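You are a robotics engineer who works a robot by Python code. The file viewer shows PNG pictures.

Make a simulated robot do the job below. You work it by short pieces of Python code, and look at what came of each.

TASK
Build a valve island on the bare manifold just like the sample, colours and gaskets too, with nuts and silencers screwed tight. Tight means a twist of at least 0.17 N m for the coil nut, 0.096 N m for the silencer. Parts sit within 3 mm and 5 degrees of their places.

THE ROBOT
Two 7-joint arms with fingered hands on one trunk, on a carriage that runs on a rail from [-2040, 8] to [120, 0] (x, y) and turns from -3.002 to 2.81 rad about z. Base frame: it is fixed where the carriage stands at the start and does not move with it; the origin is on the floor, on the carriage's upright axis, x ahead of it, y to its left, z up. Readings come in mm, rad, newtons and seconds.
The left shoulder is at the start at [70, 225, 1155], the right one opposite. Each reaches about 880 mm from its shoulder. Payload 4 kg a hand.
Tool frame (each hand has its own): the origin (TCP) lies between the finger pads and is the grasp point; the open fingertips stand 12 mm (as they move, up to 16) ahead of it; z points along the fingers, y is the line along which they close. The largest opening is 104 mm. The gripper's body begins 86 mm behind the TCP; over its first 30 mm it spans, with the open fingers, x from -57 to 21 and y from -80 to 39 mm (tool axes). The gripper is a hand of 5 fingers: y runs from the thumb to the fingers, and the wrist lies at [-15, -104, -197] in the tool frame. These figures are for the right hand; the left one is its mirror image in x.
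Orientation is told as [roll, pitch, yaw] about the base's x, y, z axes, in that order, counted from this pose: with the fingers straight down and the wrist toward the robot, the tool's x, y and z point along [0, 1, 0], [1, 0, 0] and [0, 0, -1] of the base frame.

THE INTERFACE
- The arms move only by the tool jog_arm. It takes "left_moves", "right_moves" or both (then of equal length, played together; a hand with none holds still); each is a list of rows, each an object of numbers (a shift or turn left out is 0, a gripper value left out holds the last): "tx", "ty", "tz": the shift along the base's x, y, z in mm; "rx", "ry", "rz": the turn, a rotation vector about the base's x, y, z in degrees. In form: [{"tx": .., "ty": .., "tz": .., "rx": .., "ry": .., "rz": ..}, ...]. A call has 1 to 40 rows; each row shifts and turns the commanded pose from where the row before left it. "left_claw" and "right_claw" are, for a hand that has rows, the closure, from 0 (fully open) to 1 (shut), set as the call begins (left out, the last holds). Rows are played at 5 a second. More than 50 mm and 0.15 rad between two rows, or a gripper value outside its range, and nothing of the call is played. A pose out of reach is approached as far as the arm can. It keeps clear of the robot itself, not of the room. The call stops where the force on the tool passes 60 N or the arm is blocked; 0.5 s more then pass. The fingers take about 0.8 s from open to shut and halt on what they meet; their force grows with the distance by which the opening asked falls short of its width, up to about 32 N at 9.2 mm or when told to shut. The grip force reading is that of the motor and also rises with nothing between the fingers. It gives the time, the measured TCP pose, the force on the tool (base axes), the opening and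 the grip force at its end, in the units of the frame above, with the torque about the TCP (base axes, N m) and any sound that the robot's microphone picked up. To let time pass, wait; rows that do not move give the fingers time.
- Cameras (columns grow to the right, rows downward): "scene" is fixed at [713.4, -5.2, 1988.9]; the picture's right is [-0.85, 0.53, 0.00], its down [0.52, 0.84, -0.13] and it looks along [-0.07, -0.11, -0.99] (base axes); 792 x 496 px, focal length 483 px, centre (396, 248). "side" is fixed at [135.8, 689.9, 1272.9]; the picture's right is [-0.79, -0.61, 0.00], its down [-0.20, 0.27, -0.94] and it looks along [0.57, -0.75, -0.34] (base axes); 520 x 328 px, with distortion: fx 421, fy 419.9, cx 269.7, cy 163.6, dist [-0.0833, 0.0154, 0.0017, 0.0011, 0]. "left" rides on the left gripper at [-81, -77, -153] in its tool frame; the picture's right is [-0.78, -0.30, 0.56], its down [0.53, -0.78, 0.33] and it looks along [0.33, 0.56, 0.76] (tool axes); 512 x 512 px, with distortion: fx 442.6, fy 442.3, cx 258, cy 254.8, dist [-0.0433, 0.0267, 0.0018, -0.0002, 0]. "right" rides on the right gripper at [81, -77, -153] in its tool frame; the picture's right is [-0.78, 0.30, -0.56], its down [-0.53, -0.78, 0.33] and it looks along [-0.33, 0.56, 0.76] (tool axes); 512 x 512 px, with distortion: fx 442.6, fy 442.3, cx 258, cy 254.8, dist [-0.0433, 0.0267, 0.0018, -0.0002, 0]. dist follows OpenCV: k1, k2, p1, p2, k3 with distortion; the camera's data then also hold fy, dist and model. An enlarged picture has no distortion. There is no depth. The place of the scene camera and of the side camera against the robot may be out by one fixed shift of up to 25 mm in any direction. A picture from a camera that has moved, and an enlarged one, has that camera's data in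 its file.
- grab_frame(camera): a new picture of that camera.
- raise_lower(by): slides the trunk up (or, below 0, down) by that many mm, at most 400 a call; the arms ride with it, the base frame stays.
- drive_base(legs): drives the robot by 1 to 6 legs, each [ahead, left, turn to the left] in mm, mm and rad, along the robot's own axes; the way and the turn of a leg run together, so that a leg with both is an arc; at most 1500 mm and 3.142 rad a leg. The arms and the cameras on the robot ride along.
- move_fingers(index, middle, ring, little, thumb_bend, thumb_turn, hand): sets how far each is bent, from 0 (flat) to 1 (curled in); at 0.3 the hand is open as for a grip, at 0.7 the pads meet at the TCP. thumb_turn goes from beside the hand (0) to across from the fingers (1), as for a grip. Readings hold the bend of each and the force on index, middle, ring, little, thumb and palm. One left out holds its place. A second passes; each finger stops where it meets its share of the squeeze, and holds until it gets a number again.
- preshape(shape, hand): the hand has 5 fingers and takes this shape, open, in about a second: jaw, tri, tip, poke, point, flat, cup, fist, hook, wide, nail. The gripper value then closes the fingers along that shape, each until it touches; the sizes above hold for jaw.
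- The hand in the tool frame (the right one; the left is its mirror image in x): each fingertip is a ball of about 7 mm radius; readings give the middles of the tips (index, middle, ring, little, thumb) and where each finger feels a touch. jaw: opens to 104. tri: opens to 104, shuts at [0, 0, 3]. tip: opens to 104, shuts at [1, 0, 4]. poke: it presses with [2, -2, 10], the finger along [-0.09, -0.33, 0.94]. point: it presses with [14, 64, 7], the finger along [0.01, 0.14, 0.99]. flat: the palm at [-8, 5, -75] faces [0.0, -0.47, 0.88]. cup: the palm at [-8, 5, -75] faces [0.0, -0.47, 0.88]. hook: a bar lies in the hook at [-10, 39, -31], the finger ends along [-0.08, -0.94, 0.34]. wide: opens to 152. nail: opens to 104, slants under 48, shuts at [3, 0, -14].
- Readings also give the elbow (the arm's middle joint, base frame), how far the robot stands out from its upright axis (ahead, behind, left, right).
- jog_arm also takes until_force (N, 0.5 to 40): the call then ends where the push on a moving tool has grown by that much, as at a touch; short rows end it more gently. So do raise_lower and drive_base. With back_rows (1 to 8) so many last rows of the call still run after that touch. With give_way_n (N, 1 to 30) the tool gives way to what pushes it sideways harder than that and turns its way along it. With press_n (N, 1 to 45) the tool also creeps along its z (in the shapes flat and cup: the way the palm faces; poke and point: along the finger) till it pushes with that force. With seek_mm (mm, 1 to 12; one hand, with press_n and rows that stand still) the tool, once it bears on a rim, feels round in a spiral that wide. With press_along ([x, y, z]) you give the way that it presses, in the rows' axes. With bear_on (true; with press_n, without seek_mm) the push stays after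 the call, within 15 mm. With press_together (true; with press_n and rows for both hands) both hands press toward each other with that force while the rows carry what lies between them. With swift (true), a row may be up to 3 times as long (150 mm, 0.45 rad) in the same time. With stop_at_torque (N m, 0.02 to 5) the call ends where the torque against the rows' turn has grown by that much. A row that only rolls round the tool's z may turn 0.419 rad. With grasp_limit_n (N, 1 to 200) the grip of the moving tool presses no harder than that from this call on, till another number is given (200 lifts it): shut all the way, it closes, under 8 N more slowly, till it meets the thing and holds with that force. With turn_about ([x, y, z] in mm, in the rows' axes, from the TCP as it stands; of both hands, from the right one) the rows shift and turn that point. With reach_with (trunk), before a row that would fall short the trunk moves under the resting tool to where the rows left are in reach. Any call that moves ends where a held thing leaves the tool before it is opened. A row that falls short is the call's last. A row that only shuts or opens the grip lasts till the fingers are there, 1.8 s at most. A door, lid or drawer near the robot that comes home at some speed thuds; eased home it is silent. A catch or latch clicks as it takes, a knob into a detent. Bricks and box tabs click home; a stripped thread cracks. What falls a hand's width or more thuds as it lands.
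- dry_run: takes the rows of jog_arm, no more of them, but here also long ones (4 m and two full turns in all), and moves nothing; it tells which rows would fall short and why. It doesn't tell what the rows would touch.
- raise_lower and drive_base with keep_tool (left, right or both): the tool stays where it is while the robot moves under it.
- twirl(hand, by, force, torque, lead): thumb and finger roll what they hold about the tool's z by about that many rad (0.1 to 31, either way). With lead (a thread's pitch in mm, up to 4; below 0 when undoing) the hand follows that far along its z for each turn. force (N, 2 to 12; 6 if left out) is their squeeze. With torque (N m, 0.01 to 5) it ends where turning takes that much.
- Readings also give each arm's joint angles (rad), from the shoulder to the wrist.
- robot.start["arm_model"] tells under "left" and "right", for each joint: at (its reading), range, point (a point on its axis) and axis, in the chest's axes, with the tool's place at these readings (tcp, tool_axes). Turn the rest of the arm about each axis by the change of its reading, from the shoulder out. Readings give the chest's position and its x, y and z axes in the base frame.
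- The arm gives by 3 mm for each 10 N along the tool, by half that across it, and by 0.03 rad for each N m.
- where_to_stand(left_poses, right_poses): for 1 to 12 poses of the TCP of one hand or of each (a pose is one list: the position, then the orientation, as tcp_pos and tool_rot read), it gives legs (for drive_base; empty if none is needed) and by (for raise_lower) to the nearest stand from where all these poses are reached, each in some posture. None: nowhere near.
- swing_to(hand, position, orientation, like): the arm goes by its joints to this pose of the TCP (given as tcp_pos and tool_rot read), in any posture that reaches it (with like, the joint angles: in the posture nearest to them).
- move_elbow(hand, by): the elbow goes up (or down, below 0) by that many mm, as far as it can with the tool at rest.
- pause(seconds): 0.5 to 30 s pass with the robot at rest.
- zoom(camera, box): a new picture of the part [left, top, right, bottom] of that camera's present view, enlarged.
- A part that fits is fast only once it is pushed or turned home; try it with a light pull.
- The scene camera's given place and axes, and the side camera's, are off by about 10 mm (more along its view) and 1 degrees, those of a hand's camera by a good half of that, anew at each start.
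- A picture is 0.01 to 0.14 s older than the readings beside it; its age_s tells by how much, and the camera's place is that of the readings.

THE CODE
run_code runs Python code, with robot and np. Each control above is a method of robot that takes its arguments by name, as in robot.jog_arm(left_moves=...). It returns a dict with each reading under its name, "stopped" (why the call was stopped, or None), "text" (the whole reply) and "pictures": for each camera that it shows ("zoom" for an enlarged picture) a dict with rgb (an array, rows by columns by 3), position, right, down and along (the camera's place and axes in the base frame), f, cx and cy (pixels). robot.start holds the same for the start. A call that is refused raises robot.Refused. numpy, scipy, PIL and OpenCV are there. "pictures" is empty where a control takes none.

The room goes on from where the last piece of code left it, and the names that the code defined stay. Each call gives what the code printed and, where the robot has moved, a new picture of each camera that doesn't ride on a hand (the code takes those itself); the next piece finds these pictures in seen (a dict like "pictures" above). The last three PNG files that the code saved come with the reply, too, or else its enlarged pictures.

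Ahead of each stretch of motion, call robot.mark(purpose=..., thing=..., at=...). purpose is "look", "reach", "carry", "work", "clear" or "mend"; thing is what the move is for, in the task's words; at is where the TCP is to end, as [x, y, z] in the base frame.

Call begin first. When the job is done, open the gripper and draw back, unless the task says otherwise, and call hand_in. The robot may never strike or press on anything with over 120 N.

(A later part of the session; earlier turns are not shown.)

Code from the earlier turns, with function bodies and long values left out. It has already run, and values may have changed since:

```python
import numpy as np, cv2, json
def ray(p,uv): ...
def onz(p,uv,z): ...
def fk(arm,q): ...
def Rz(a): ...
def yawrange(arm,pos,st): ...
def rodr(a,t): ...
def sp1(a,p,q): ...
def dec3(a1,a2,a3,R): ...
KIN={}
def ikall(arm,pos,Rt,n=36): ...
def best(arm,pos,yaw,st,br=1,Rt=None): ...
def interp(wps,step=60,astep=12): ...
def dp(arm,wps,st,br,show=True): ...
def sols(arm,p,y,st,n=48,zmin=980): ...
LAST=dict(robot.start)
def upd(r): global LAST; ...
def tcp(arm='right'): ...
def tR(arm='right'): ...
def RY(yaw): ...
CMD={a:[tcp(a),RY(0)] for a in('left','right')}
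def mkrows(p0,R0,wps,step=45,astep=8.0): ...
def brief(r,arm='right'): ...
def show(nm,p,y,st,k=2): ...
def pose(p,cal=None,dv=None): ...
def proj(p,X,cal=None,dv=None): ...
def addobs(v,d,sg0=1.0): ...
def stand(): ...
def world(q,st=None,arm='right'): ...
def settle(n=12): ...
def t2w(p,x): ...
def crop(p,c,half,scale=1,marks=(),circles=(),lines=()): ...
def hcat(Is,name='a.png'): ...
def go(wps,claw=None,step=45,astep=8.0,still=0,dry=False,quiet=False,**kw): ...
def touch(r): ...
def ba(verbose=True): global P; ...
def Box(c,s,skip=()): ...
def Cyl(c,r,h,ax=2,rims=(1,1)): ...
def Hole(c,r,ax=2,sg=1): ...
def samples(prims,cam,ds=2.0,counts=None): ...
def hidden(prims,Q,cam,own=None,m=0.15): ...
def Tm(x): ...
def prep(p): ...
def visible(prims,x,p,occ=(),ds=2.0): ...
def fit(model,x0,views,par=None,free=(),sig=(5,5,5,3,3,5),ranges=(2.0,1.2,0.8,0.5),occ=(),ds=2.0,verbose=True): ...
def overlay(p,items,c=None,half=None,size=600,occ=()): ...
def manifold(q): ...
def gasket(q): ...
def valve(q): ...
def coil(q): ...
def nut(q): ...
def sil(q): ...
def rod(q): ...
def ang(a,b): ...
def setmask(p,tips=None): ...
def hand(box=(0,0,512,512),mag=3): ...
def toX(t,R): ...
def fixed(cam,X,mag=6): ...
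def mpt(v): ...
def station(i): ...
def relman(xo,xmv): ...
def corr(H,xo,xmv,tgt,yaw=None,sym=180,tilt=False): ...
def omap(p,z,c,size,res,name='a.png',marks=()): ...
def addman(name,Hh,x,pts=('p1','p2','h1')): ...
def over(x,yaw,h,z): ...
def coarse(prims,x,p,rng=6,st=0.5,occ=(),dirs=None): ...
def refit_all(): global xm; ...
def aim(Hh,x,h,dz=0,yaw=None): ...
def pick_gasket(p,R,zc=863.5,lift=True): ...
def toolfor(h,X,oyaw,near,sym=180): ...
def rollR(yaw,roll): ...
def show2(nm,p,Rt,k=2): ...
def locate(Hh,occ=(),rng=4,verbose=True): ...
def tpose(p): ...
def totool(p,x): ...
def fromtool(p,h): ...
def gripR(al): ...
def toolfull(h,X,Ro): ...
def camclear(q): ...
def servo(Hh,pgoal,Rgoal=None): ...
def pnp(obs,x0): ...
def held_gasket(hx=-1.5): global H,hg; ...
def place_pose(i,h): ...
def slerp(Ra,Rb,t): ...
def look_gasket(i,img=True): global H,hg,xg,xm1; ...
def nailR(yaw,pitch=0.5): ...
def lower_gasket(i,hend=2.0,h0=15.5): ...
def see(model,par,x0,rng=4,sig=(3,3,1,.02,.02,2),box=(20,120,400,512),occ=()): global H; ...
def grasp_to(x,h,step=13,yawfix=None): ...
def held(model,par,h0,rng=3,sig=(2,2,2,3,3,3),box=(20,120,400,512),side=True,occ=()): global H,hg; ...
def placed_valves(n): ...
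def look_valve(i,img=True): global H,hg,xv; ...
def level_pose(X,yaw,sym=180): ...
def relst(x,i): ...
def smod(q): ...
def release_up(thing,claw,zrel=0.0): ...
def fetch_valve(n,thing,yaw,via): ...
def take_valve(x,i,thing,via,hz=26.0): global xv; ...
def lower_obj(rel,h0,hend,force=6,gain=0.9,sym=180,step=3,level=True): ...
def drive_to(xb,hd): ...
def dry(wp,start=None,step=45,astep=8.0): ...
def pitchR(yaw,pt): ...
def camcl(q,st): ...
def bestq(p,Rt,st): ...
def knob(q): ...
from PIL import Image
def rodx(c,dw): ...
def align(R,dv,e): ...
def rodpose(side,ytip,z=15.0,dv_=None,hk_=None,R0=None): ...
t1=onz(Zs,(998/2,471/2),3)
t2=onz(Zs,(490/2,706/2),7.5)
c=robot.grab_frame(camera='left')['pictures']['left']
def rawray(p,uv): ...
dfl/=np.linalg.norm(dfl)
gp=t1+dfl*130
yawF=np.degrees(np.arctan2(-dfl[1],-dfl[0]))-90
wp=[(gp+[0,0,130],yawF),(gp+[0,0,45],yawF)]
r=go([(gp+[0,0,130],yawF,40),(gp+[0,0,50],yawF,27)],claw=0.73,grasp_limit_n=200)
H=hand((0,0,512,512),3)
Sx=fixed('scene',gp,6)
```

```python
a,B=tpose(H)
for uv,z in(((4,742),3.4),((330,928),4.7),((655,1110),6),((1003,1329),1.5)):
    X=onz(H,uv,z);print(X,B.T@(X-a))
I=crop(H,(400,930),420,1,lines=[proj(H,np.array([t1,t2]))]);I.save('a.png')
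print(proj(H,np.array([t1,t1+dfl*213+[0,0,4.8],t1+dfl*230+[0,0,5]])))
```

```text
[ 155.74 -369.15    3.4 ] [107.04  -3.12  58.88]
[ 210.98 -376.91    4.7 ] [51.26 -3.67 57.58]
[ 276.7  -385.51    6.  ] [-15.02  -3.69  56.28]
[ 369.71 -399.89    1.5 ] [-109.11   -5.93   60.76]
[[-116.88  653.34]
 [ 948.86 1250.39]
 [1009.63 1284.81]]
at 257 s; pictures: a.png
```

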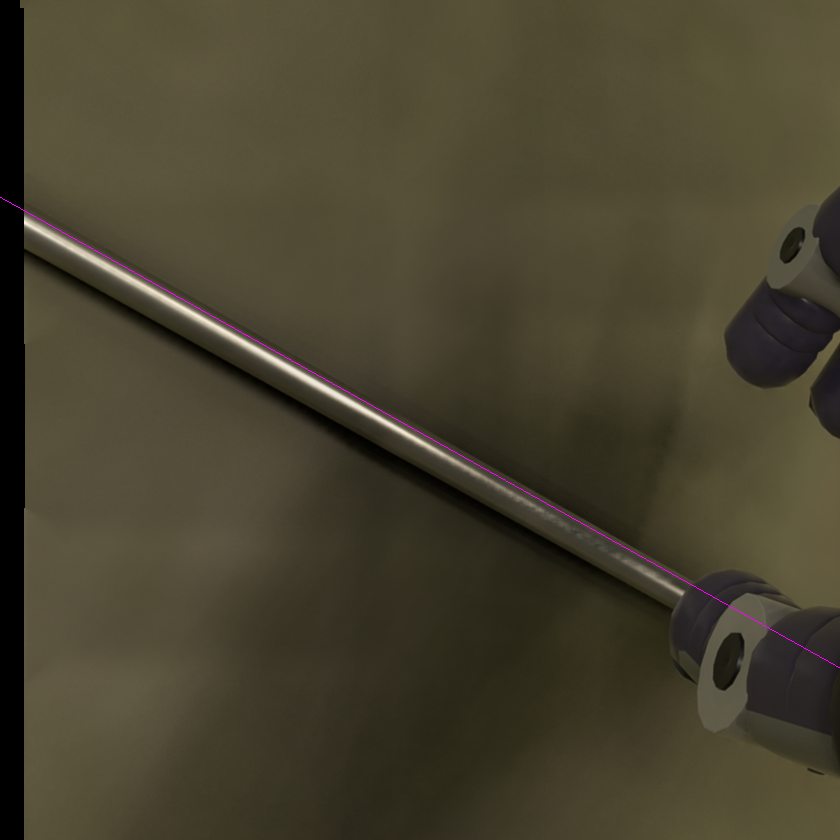

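```python
p0,R=CMD['right']
tg=a+B@[-4,-3.2,0]
r=go([(np.r_[tg[:2]+(p0-a)[:2]*0.4,24],None,20)],quiet=True)
p0,R=CMD['right']
r=go([(np.r_[p0[:2],6],None,3)],until_force=3);touch(r)
H=hand((0,120,400,512),3);a,B=tpose(H);print(a)
Image.fromarray(H['rgb']).save('a.png')
```

```text
t 259.3 stop: stopped in row 6 (right hand): the force on the tool changed by as much as was asked; the commanded pose now lies on the row's line, as far along as the tool got | pos [264.8, -385.3, 11.9] rot [-0.11, 0.11, 82.62] F [-0.1, -0.3, 1.6] T [-0.08, 0.04, -0.03] w 27.4 g 0.1 ff [0.1, 0.1, 0.1, 0.1, 2.1, 0.0] q [0.78, 1.11, -1.7, 1.26, 2.49, -0.7, -2.04]
    ["right joints allow a turn about the tool's z of: [1.571, -2.094]", "stopped in row 6 (right hand): the force on the tool changed by as much as was asked; the commanded pose now lies on the row's line, as far along as the tool got"]
   tips [9.0, 21.3, 4.2] [-8.6, 21.0, 2.2] [0.1, -21.8, 3.8] touch [None, None, None, None, [3.6, -24.6, 11.7]]
[ 264.79 -385.49   11.21]
at 259 s; pictures: scene, side, a.png
```

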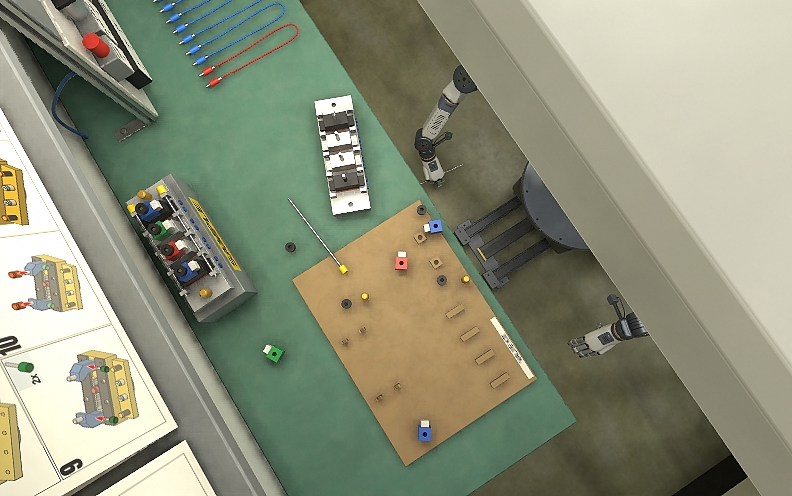

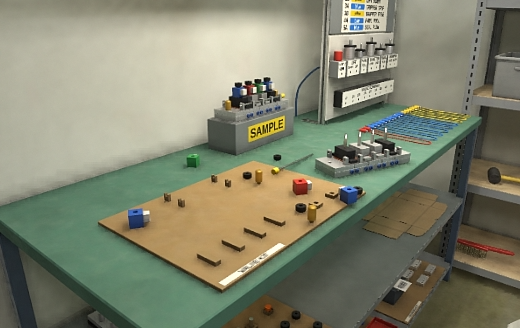

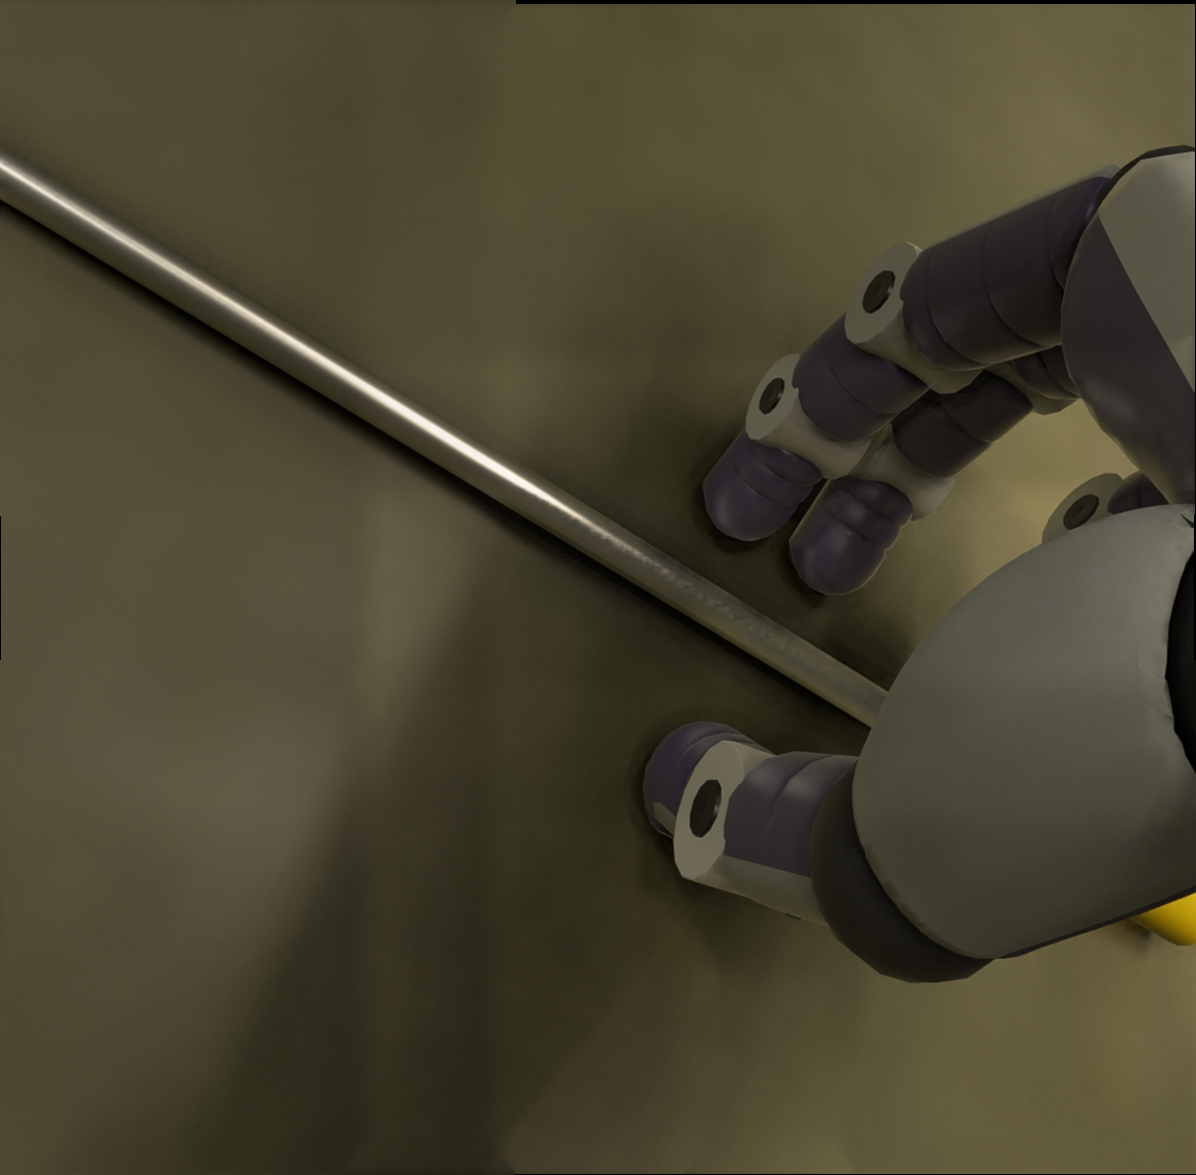

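```python
for uv,z in(((4,178),4),((500,478),5.3),((875,708),6.3)):
    X=onz(H,uv,z);print(X,B.T@(X-a))
r=go([],still=5,claw=1.0,grasp_limit_n=18,press_n=2.5);touch(r)
H=hand((0,120,400,512),3);a,B=tpose(H);print(a)
crop(H,(700,600),450,1).save('a.png')
```

```text
[ 150.89 -369.86    4.  ] [114.98   0.66   7.02]
[ 220.51 -378.37    5.3 ] [44.84  1.3   5.84]
[ 288.74 -387.04    6.3 ] [-23.94   1.6    4.95]
t 262.0 stop: None | pos [266.2, -384.2, 15.7] rot [-0.23, 0.0, 82.62] F [-0.1, 0.2, 4.1] T [0.0, -0.02, -0.02] w 0.0 g 4.7 ff [0.1, 0.1, 0.0, 0.0, 5.8, 0.0] q [0.79, 1.12, -1.7, 1.27, 2.48, -0.7, -2.04]
    ["right joints allow a turn about the tool's z of: [1.571, -2.094]"]
   tips [7.4, 4.5, 2.8] [-8.4, 4.0, 3.1] [0.0, -4.0, 1.9] touch [None, None, None, None, [-0.2, -0.8, 5.1]]
[ 266.05 -385.37   15.42]
at 262 s; pictures: scene, side, a.png
```

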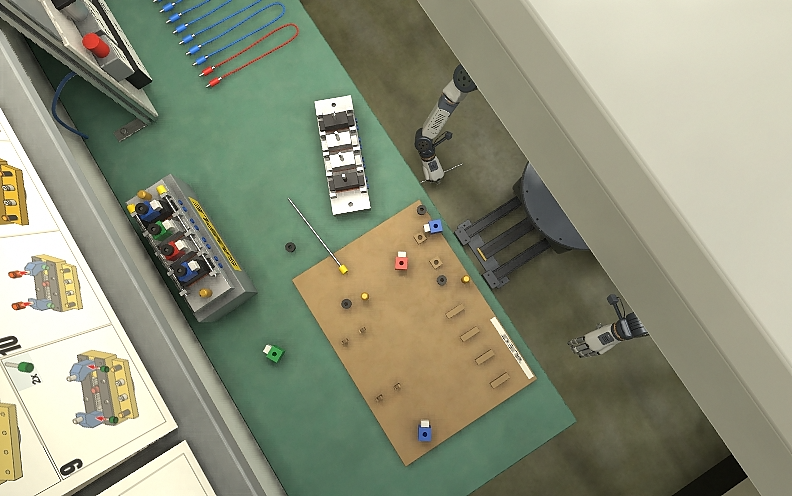

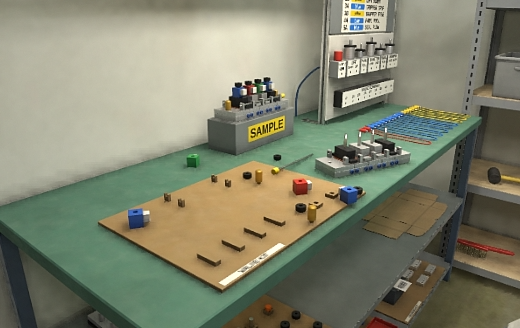

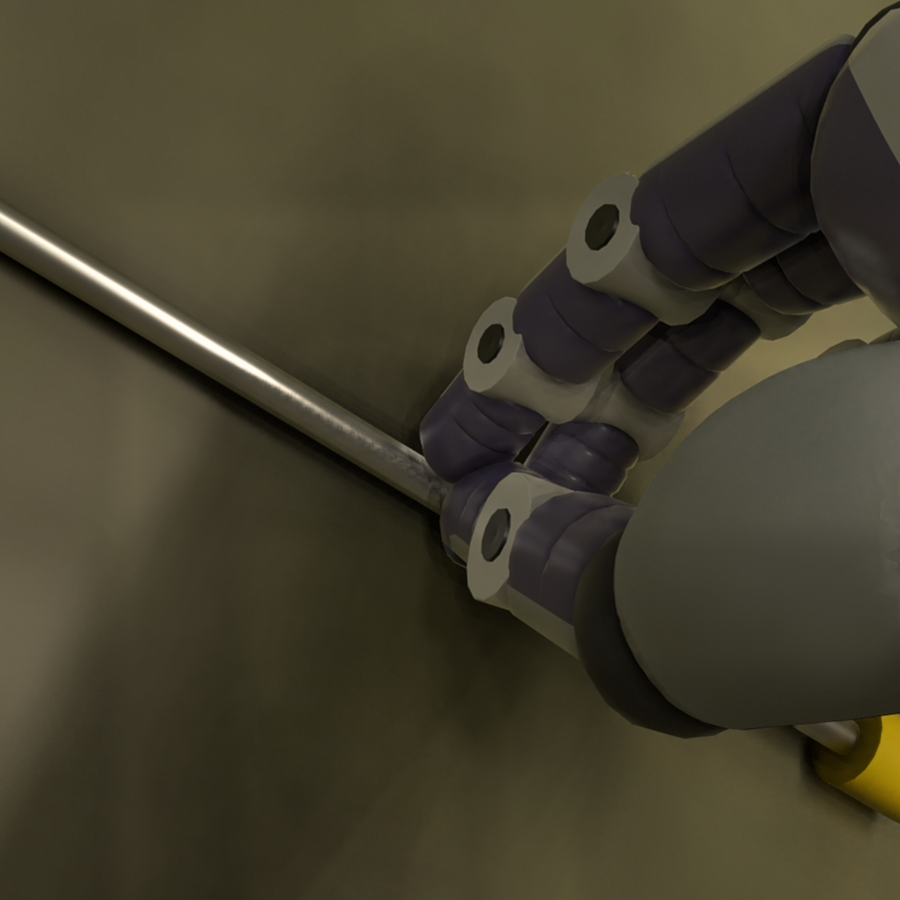

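```python
p0,R=CMD['right']
Rn=nailR(yawF)
r=go([(p0+[0,0,8],None,8),(np.r_[p0[:2]+[2,0.5],38],Rn,15)],claw=0.7,grasp_limit_n=200,quiet=True)
r=upd(robot.preshape(shape='nail',hand='right'))
p0,R=CMD['right']
r=go([(np.r_[p0[:2],26],None,4)],claw=0.8,still=1);touch(r)
H=hand((0,120,512,512),3);a,B=tpose(H);print(a)
Image.fromarray(H['rgb']).save('a.png')
```

```text
t 265.4 stop: None | pos [268.6, -384.5, 25.2] rot [4.7, 0.63, 82.74] F [0.2, -0.8, 0.4] T [0.0, -0.01, 0.01] w 30.6 g 14.5 ff [0.0, 0.0, 0.1, 0.0, 0.0, 0.1] q [0.84, 1.1, -1.73, 1.24, 2.43, -0.79, -1.92]
    ["right joints allow a turn about the tool's z of: [1.396, -1.92]"]
   tips [2.8, 19.6, -16.5] [-8.5, -4.7, -48.2] [2.6, -20.1, -16.8] touch None
[ 267.62 -385.1    25.18]
at 265 s; pictures: scene, side, a.png
```

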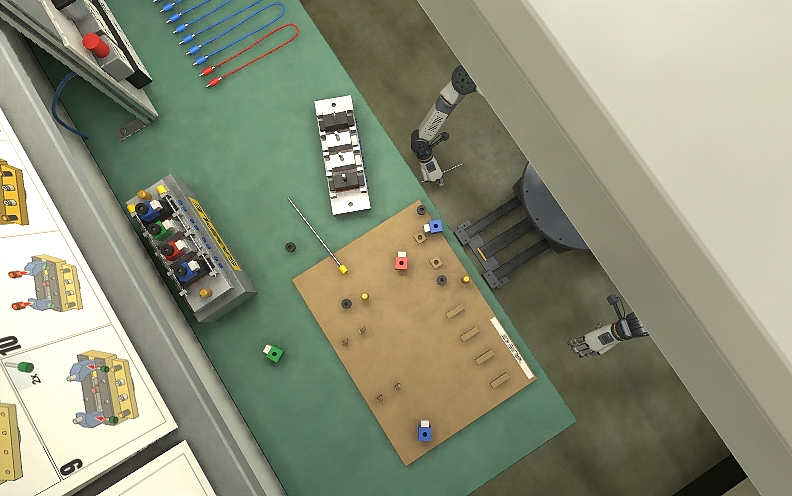

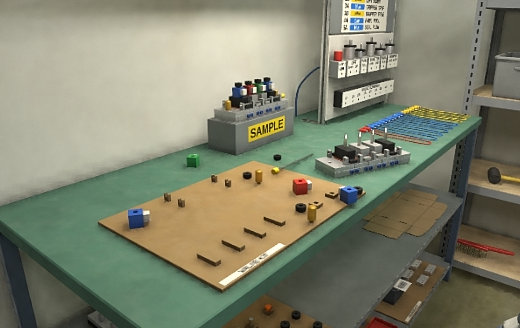

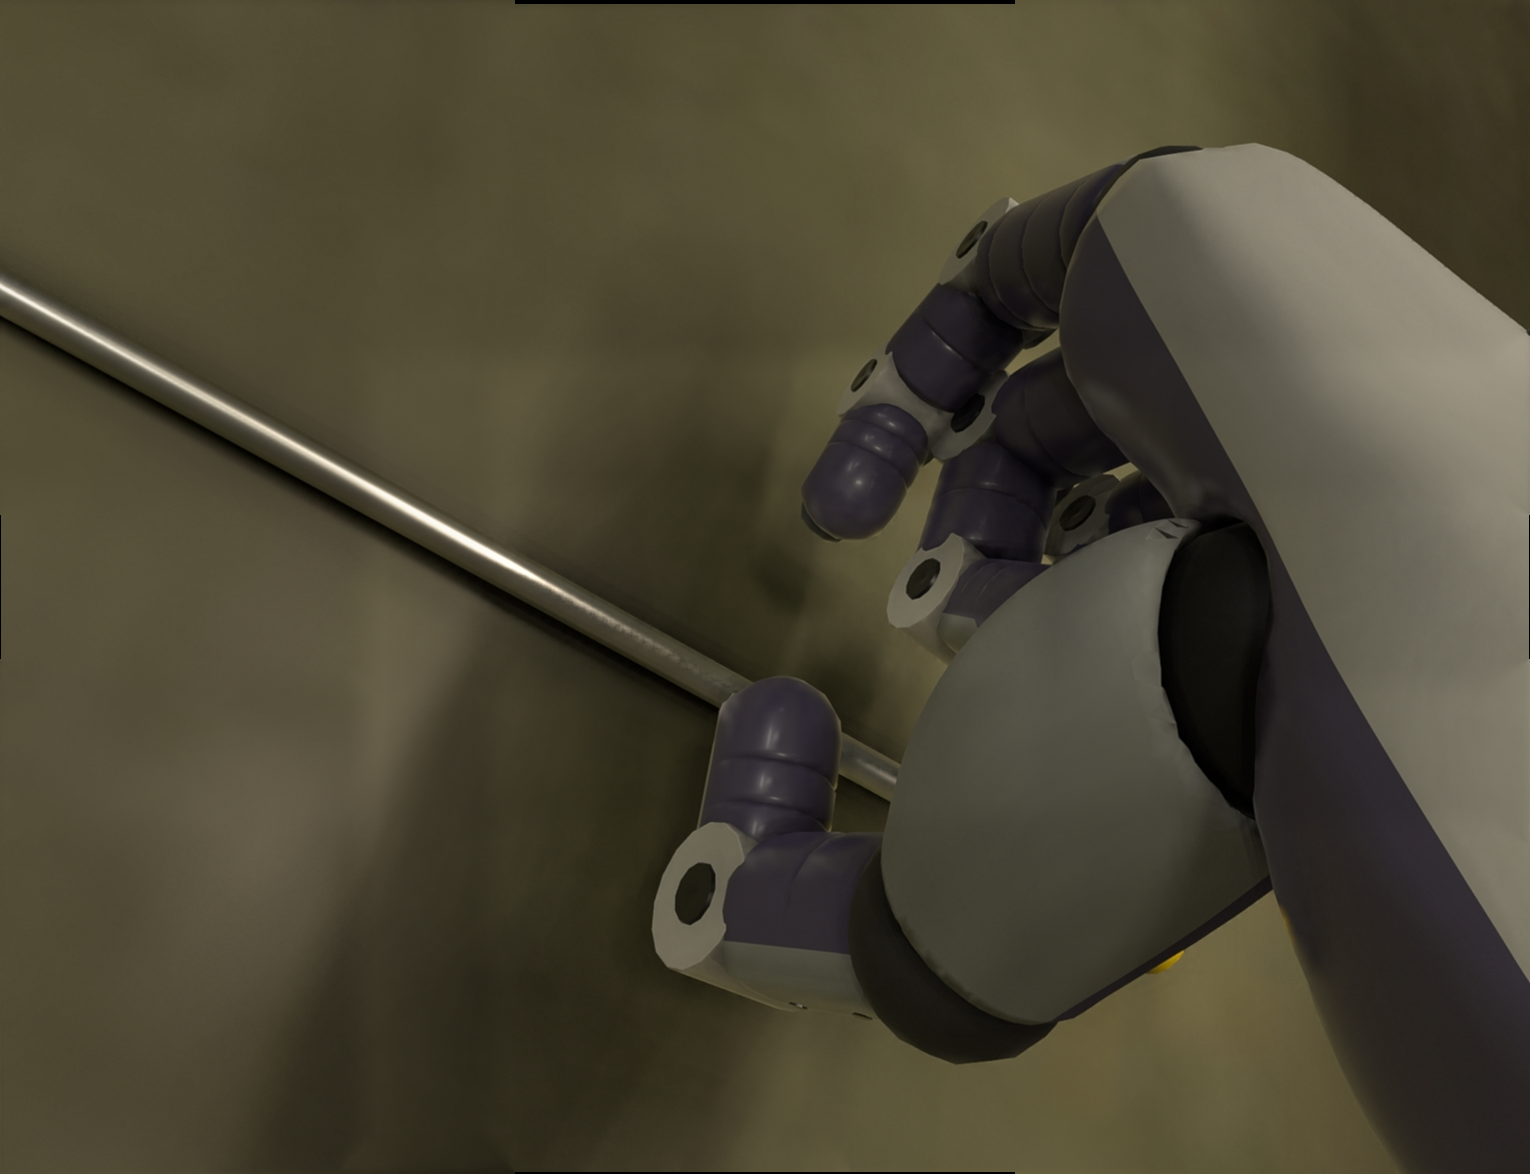

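```python
Ps=[onz(H,uv,z) for uv,z in(((4,303),4),((500,564),5.3),((880,777),6.6))]
pc=a+B@[2.8,-0.3,-14]
d=Ps[2]-Ps[0];d[2]=0;d/=np.linalg.norm(d);n=np.array([-d[1],d[0],0]);off=(Ps[1]-pc)@n;print(Ps,off,np.degrees(np.arctan2(d[1],d[0]))+90)
print('knob end',onz(H,(1165,970),1.5), (onz(H,(1165,970),1.5)-pc)@d)
p0,R=CMD['right']
r=go([(np.r_[(p0+n*off*0.8)[:2],2],None,12)],quiet=True)
p0,R=CMD['right']
r=go([(np.r_[p0[:2],-12],None,2.5)],until_force=3);touch(r)
H=hand((0,120,512,512),3);a,B=tpose(H);print(a)
Image.fromarray(H['rgb']).save('a.png')
```

```text
[array([ 156.34, -374.32,    4.  ]), array([ 231.07, -382.8 ,    5.3 ]), array([ 301.41, -392.8 ,    6.6 ])] -2.1894584767039498 82.73806830974242
knob end [ 369.62 -405.4     1.5 ] 105.35784058269483
t 268.2 stop: stopped in row 6 (right hand): the force on the tool changed by as much as was asked; the commanded pose now lies on the row's line, as far along as the tool got | pos [267.5, -387.6, -7.7] rot [4.58, 0.52, 82.74] F [0.3, -0.2, 1.4] T [0.02, 0.01, 0.0] w 20.8 g 0.0 ff [1.7, 0.1, 0.0, 0.0, 0.0, 0.0] q [0.76, 1.01, -1.68, 1.1, 2.47, -0.81, -2.0]
    ["right joints allow a turn about the tool's z of: [1.396, -1.745]", "stopped in row 6 (right hand): the force on the tool changed by as much as was asked; the commanded pose now lies on the row's line, as far along as the tool got"]
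   tips [2.2, 16.6, -14.2] [-8.4, -3.9, -47.0] [2.5, -17.5, -14.9] touch [[3.4, 17.1, -7.3], None, None, None, None]
[ 267.9  -385.74   -6.57]
at 268 s; pictures: scene, side, a.png
```

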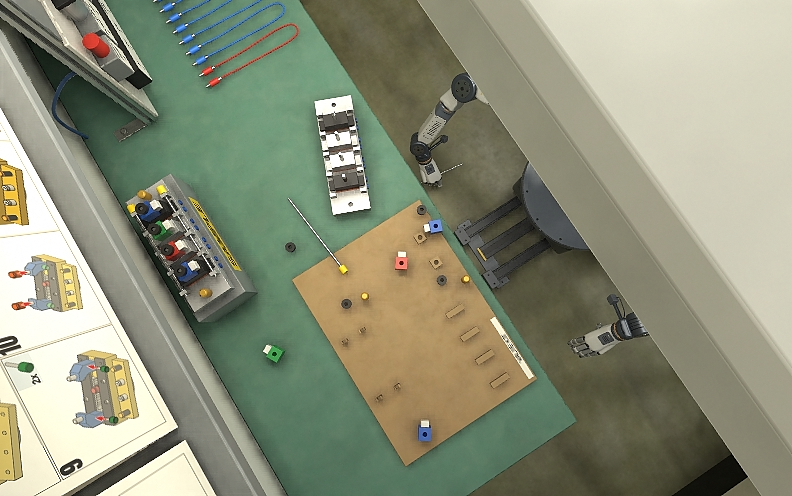

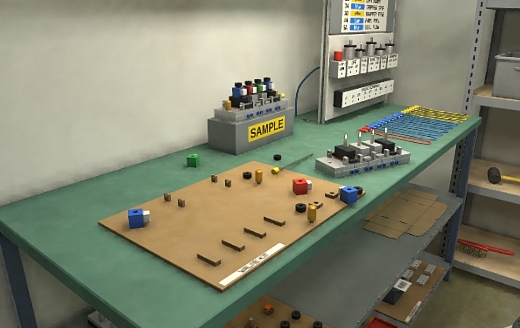

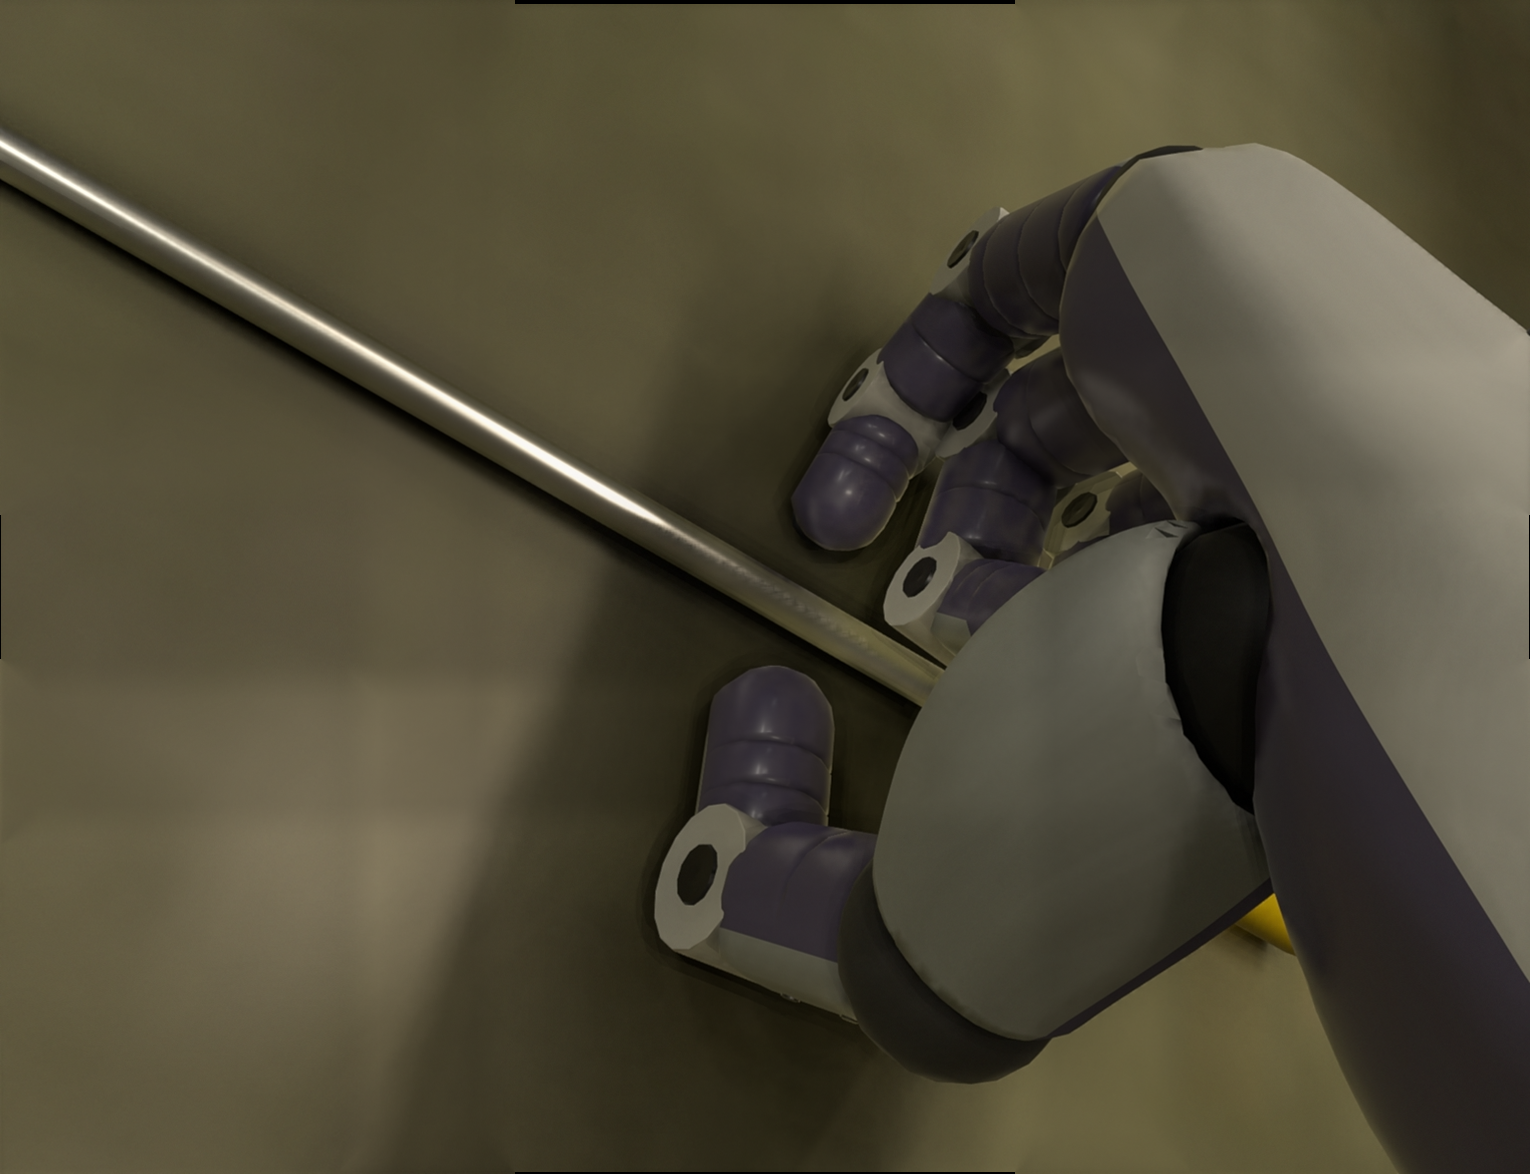

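```python
r=go([],still=3,press_n=3,quiet=True);brief(r);touch(r)
r=go([],still=6,claw=1.0,grasp_limit_n=6,press_n=3);touch(r)
H=hand((0,120,512,512),3);a,B=tpose(H);print(a)
crop(H,(800,600),450,1).save('a.png')
```

```text
t 268.9 stop: None | pos [268.2, -386.5, -6.7] rot [4.58, 0.52, 82.74] F [1.1, -0.7, 2.4] T [0.07, 0.02, -0.02] w 20.6 g 0.0 ff [2.8, 0.0, 0.1, 0.1, 0.0, 0.0] q [0.76, 1.02, -1.68, 1.11, 2.47, -0.81, -2.0]
   tips [2.0, 17.7, -13.6] [-8.4, -3.9, -47.0] [2.5, -17.5, -14.9] touch [[4.0, 15.6, -7.6], None, None, None, None]
t 271.5 stop: None | pos [268.2, -386.6, -7.0] rot [4.7, 0.63, 82.74] F [0.5, 1.2, 2.8] T [0.02, -0.02, -0.04] w 2.4 g 6.2 ff [6.3, 0.0, 0.1, 0.1, 4.2, 0.0] q [0.76, 1.01, -1.68, 1.1, 2.47, -0.81, -2.0]
    ["right joints allow a turn about the tool's z of: [1.396, -1.745]"]
   tips [5.6, 6.3, -14.3] [-9.2, -2.7, -59.0] [3.7, -10.9, -15.3] touch [[4.6, 3.5, -12.7], None, None, None, [2.8, -5.1, -13.9]]
[ 267.   -387.81   -7.79]
at 272 s; pictures: scene, side, a.png
```

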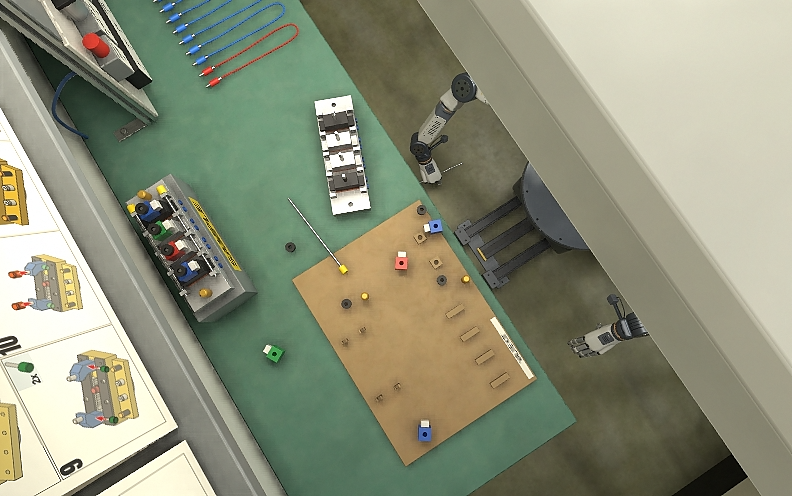

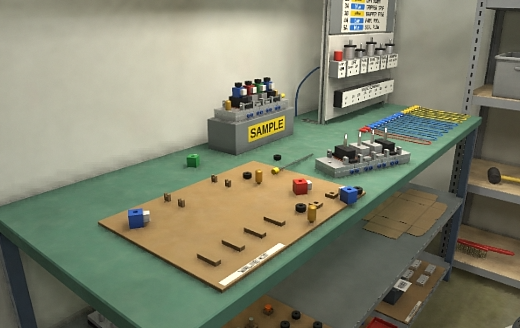

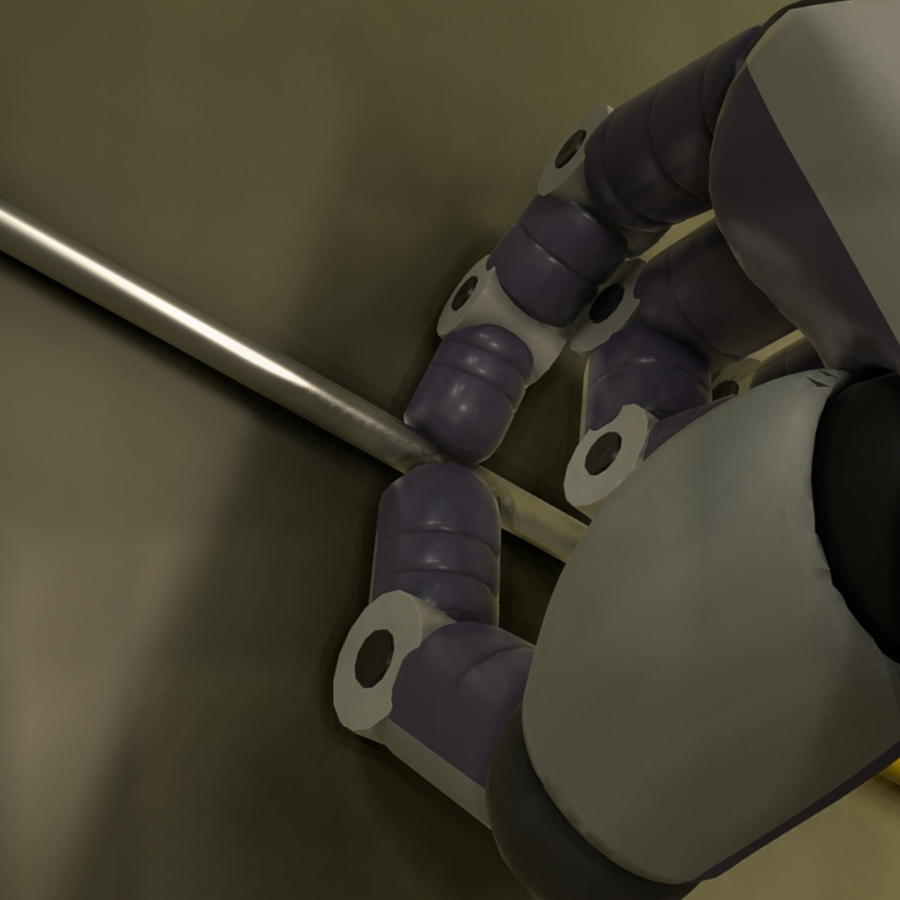

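```python
H0=H
p0,R=CMD['right']
r=go([(p0+[0,0,16],None,4),(p0+[0,0,50],None,8)],still=2);touch(r)
H=hand((0,120,512,512),3);a,B=tpose(H);print(a)
Sx=fixed('scene',tcp(),6)
hcat([crop(H0,(650,600),650,0.6),crop(H,(650,600),650,0.6)],'a.png');Image.fromarray(Sx['rgb']).save('b.png')
```

```text
t 273.8 stop: None | pos [268.0, -386.3, 40.7] rot [4.58, 0.63, 82.74] F [0.3, 0.4, -0.9] T [-0.02, 0.0, 0.01] w 1.6 g 5.8 ff [4.7, 0.0, 0.0, 0.0, 4.6, 0.0] q [0.84, 1.14, -1.68, 1.29, 2.37, -0.81, -1.87]
    ["right joints allow a turn about the tool's z of: [1.396, -1.92]"]
   tips [4.1, 5.4, -14.4] [-9.2, -2.7, -59.0] [2.9, -9.3, -16.5] touch [[1.7, -0.2, -10.7], None, None, None, [2.8, -5.7, -12.2]]
[ 267.1  -386.38   42.87]
at 274 s; pictures: scene, side, a.png, b.png
```

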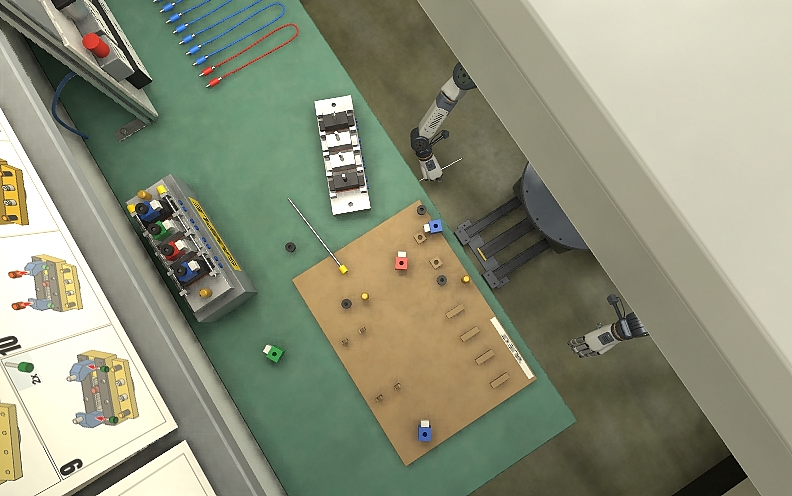

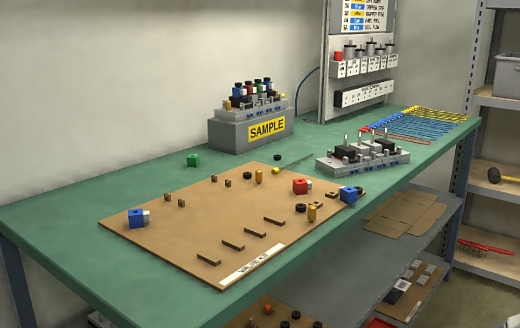

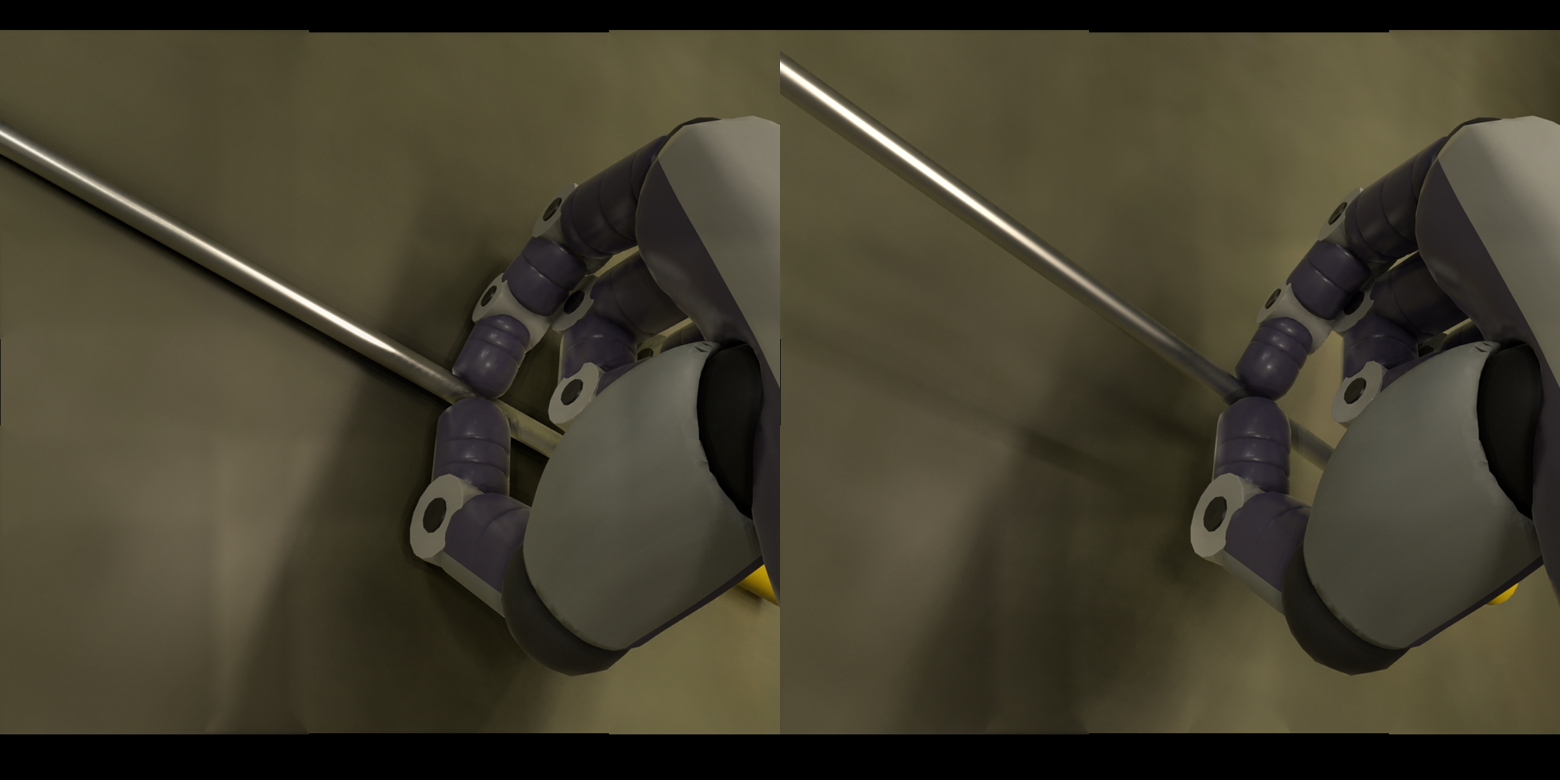

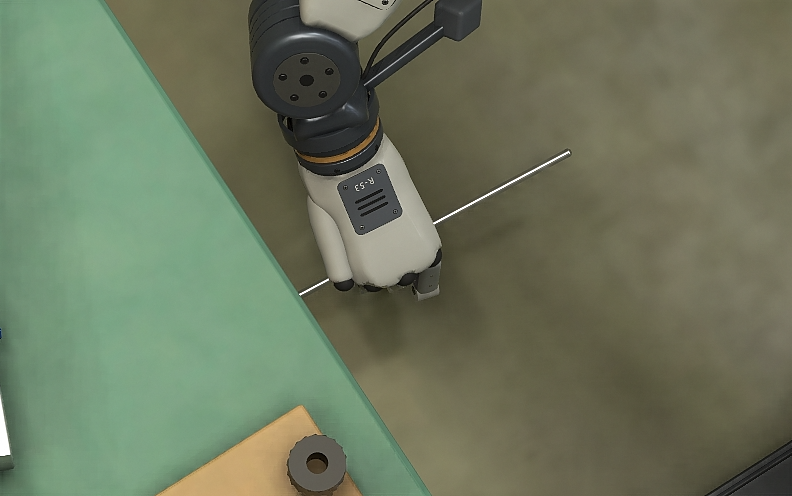

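```python
def plane(p,u1,u2):
    t,d1=ray(p,u1);_,d2=ray(p,u2);n=np.cross(d1[0],d2[0]);return t,n/np.linalg.norm(n)
def line3(pa_,pb_):
    (t1_,n1),(t2_,n2)=pa_,pb_;d=np.cross(n1,n2);s=np.linalg.norm(d);d/=s
    X=np.linalg.solve(np.array([n1,n2,d]),[n1@t1_,n2@t2_,d@t1_]);return X,d,np.degrees(np.arcsin(s))
def shaft(p,u1,u2,w,n=24,show=None,k=1.6):
    """centre line of a bar of about w px (pair: at both ends) from its two outer edges, by colour distance to the background"""
    u1=np.array(u1,float);u2=np.array(u2,float);t=(u2-u1)/np.linalg.norm(u2-u1);nr=np.array([-t[1],t[0]]);g=cv2.GaussianBlur(np.array(p['rgb']).astype(np.float32),(0,0),0.8)
    w=np.broadcast_to(w,2);out=[]
    for f in np.linspace(0,1,n):
        ww=w[0]+(w[1]-w[0])*f;s=np.arange(-k*ww/2-3,k*ww/2+3,0.25);c=u1+(u2-u1)*f
        P=c[None,None]+s[None,:,None]*nr+np.arange(-3,4)[:,None,None]*t
        out.append((c,s,cv2.remap(g,P[...,0].astype(np.float32),P[...,1].astype(np.float32),1).mean(0)))
    return out,nr
I1=crop(H,(200,200),200,2);I2=crop(H,(680,530),100,4);hcat([I1,I2],'a.png')
```

```text
at 274 s; pictures: a.png
```

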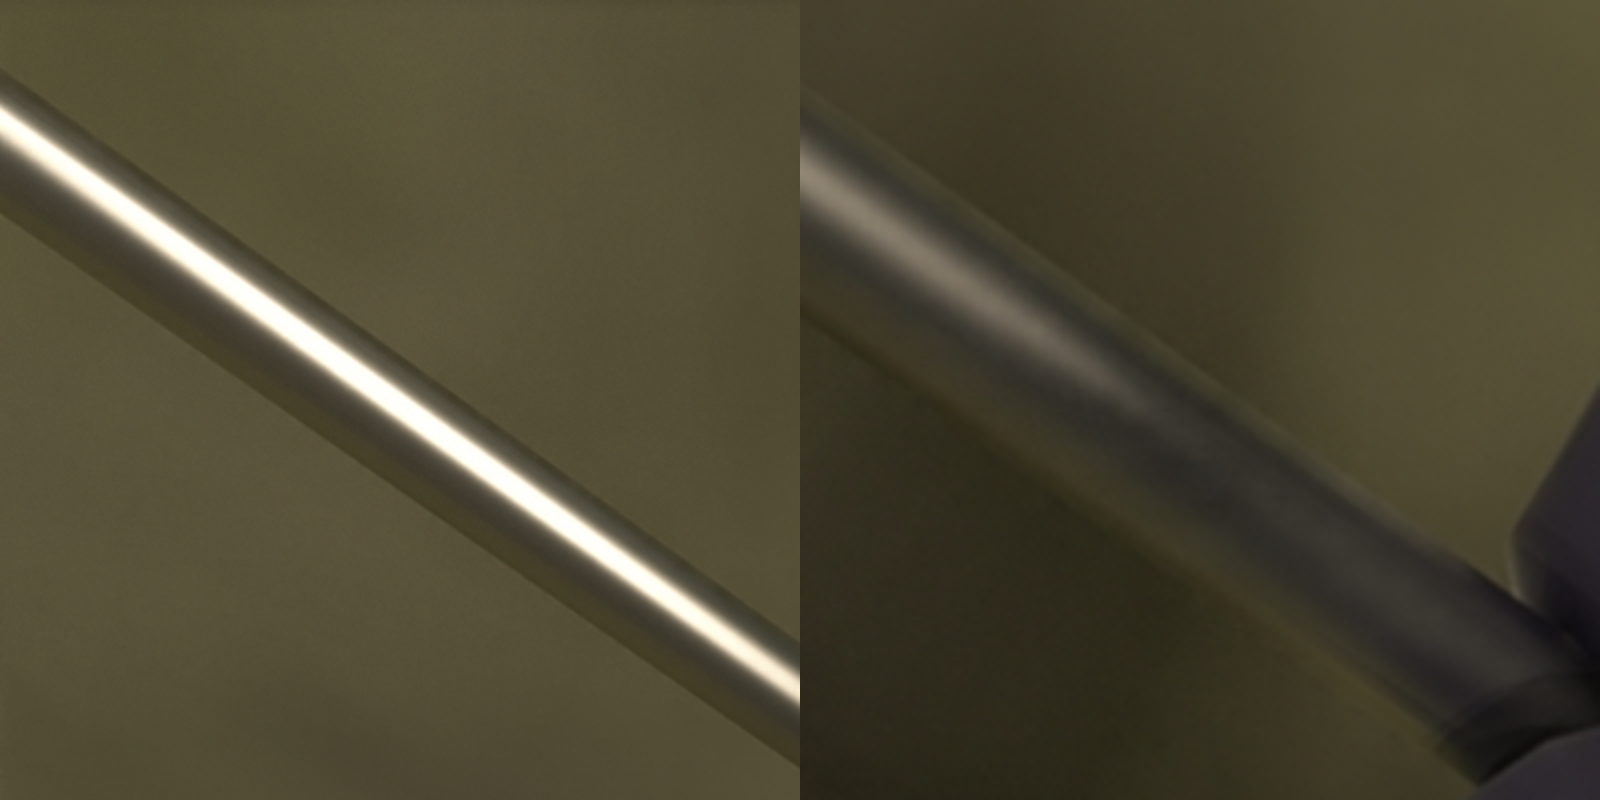

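```python
plH=plane(H,(0,(70+213)/4),(580+600/4,430+(520+705)/8))
plS=plane(Sx,(569.5,152.5),(301,294))
X,d,ang=line3(plH,plS);print(d,ang)
if d[0]>0:d=-d
print('tool',B.T@d,'elev',np.degrees(np.arcsin(d[2])))
pc=a+B@[3,-2,-12];Xc=X+d*((pc-X)@d);print(Xc,B.T@(Xc-a))
t,dd=ray(Sx,(569.5,152.5));s_=np.linalg.lstsq(np.c_[d,-dd[0]],t-Xc,rcond=None)[0];print('tip dist',s_[0],'knob',Xc-d*(221.6-s_[0]))
```

```text
[-0.98  0.12  0.18] 40.973713306680295
tool [ 0.99 -0.01 -0.1 ] elev 10.556053169407996
[ 264.47 -387.96   52.88] [ 3.23 -2.01 -9.75]
tip dist 129.99236208312598 knob [ 353.9 -398.6   36.1]
at 274 s; pictures: none, as the robot has not moved
```

```python
robot.mark(purpose='mend',thing='tie rod',at=[288,-389,-7])
p0,R=CMD['right']
r=go([(np.r_[p0[:2],10],None,11),(np.r_[p0[:2],-4.5],None,5)],quiet=True)
p0,R=CMD['right']
r=go([],still=2,claw=0.85,quiet=True);touch(r)
r=go([(p0+20*np.array([0.992,-0.126,0]),None,10)],quiet=True)
p0,R=CMD['right']
r=go([(np.r_[p0[:2],-11],None,2.5)],until_force=2.5);touch(r)
H=hand((0,120,512,512),3);a,B=tpose(H);print(a)
Image.fromarray(H['rgb']).save('a.png')
```

```text
tips [2.5, 14.9, -13.3] [-9.5, -4.8, -48.4] [1.7, -15.7, -14.9] touch None
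t 278.9 stop: stopped in row 3 (right hand): the force on the tool changed by as much as was asked; the commanded pose now lies on the row's line, as far along as the tool got | pos [287.5, -388.7, -6.5] rot [4.58, 0.52, 82.74] F [0.6, -0.3, 1.8] T [0.08, 0.0, 0.02] w 15.6 g 0.1 ff [1.6, 0.0, 0.0, 0.1, 0.0, 0.0] q [0.76, 0.97, -1.64, 1.02, 2.45, -0.86, -2.0]
    ["right joints allow a turn about the tool's z of: [1.571, -1.571]", "stopped in row 3 (right hand): the force on the tool changed by as much as was asked; the commanded pose now lies on the row's line, as far along as the tool got"]
   tips [2.5, 14.9, -13.3] [-9.5, -4.8, -48.4] [1.7, -15.7, -14.9] touch [[3.1, 14.7, -6.1], None, None, None, None]
[ 287.01 -388.4    -7.17]
at 279 s; pictures: scene, side, a.png
```

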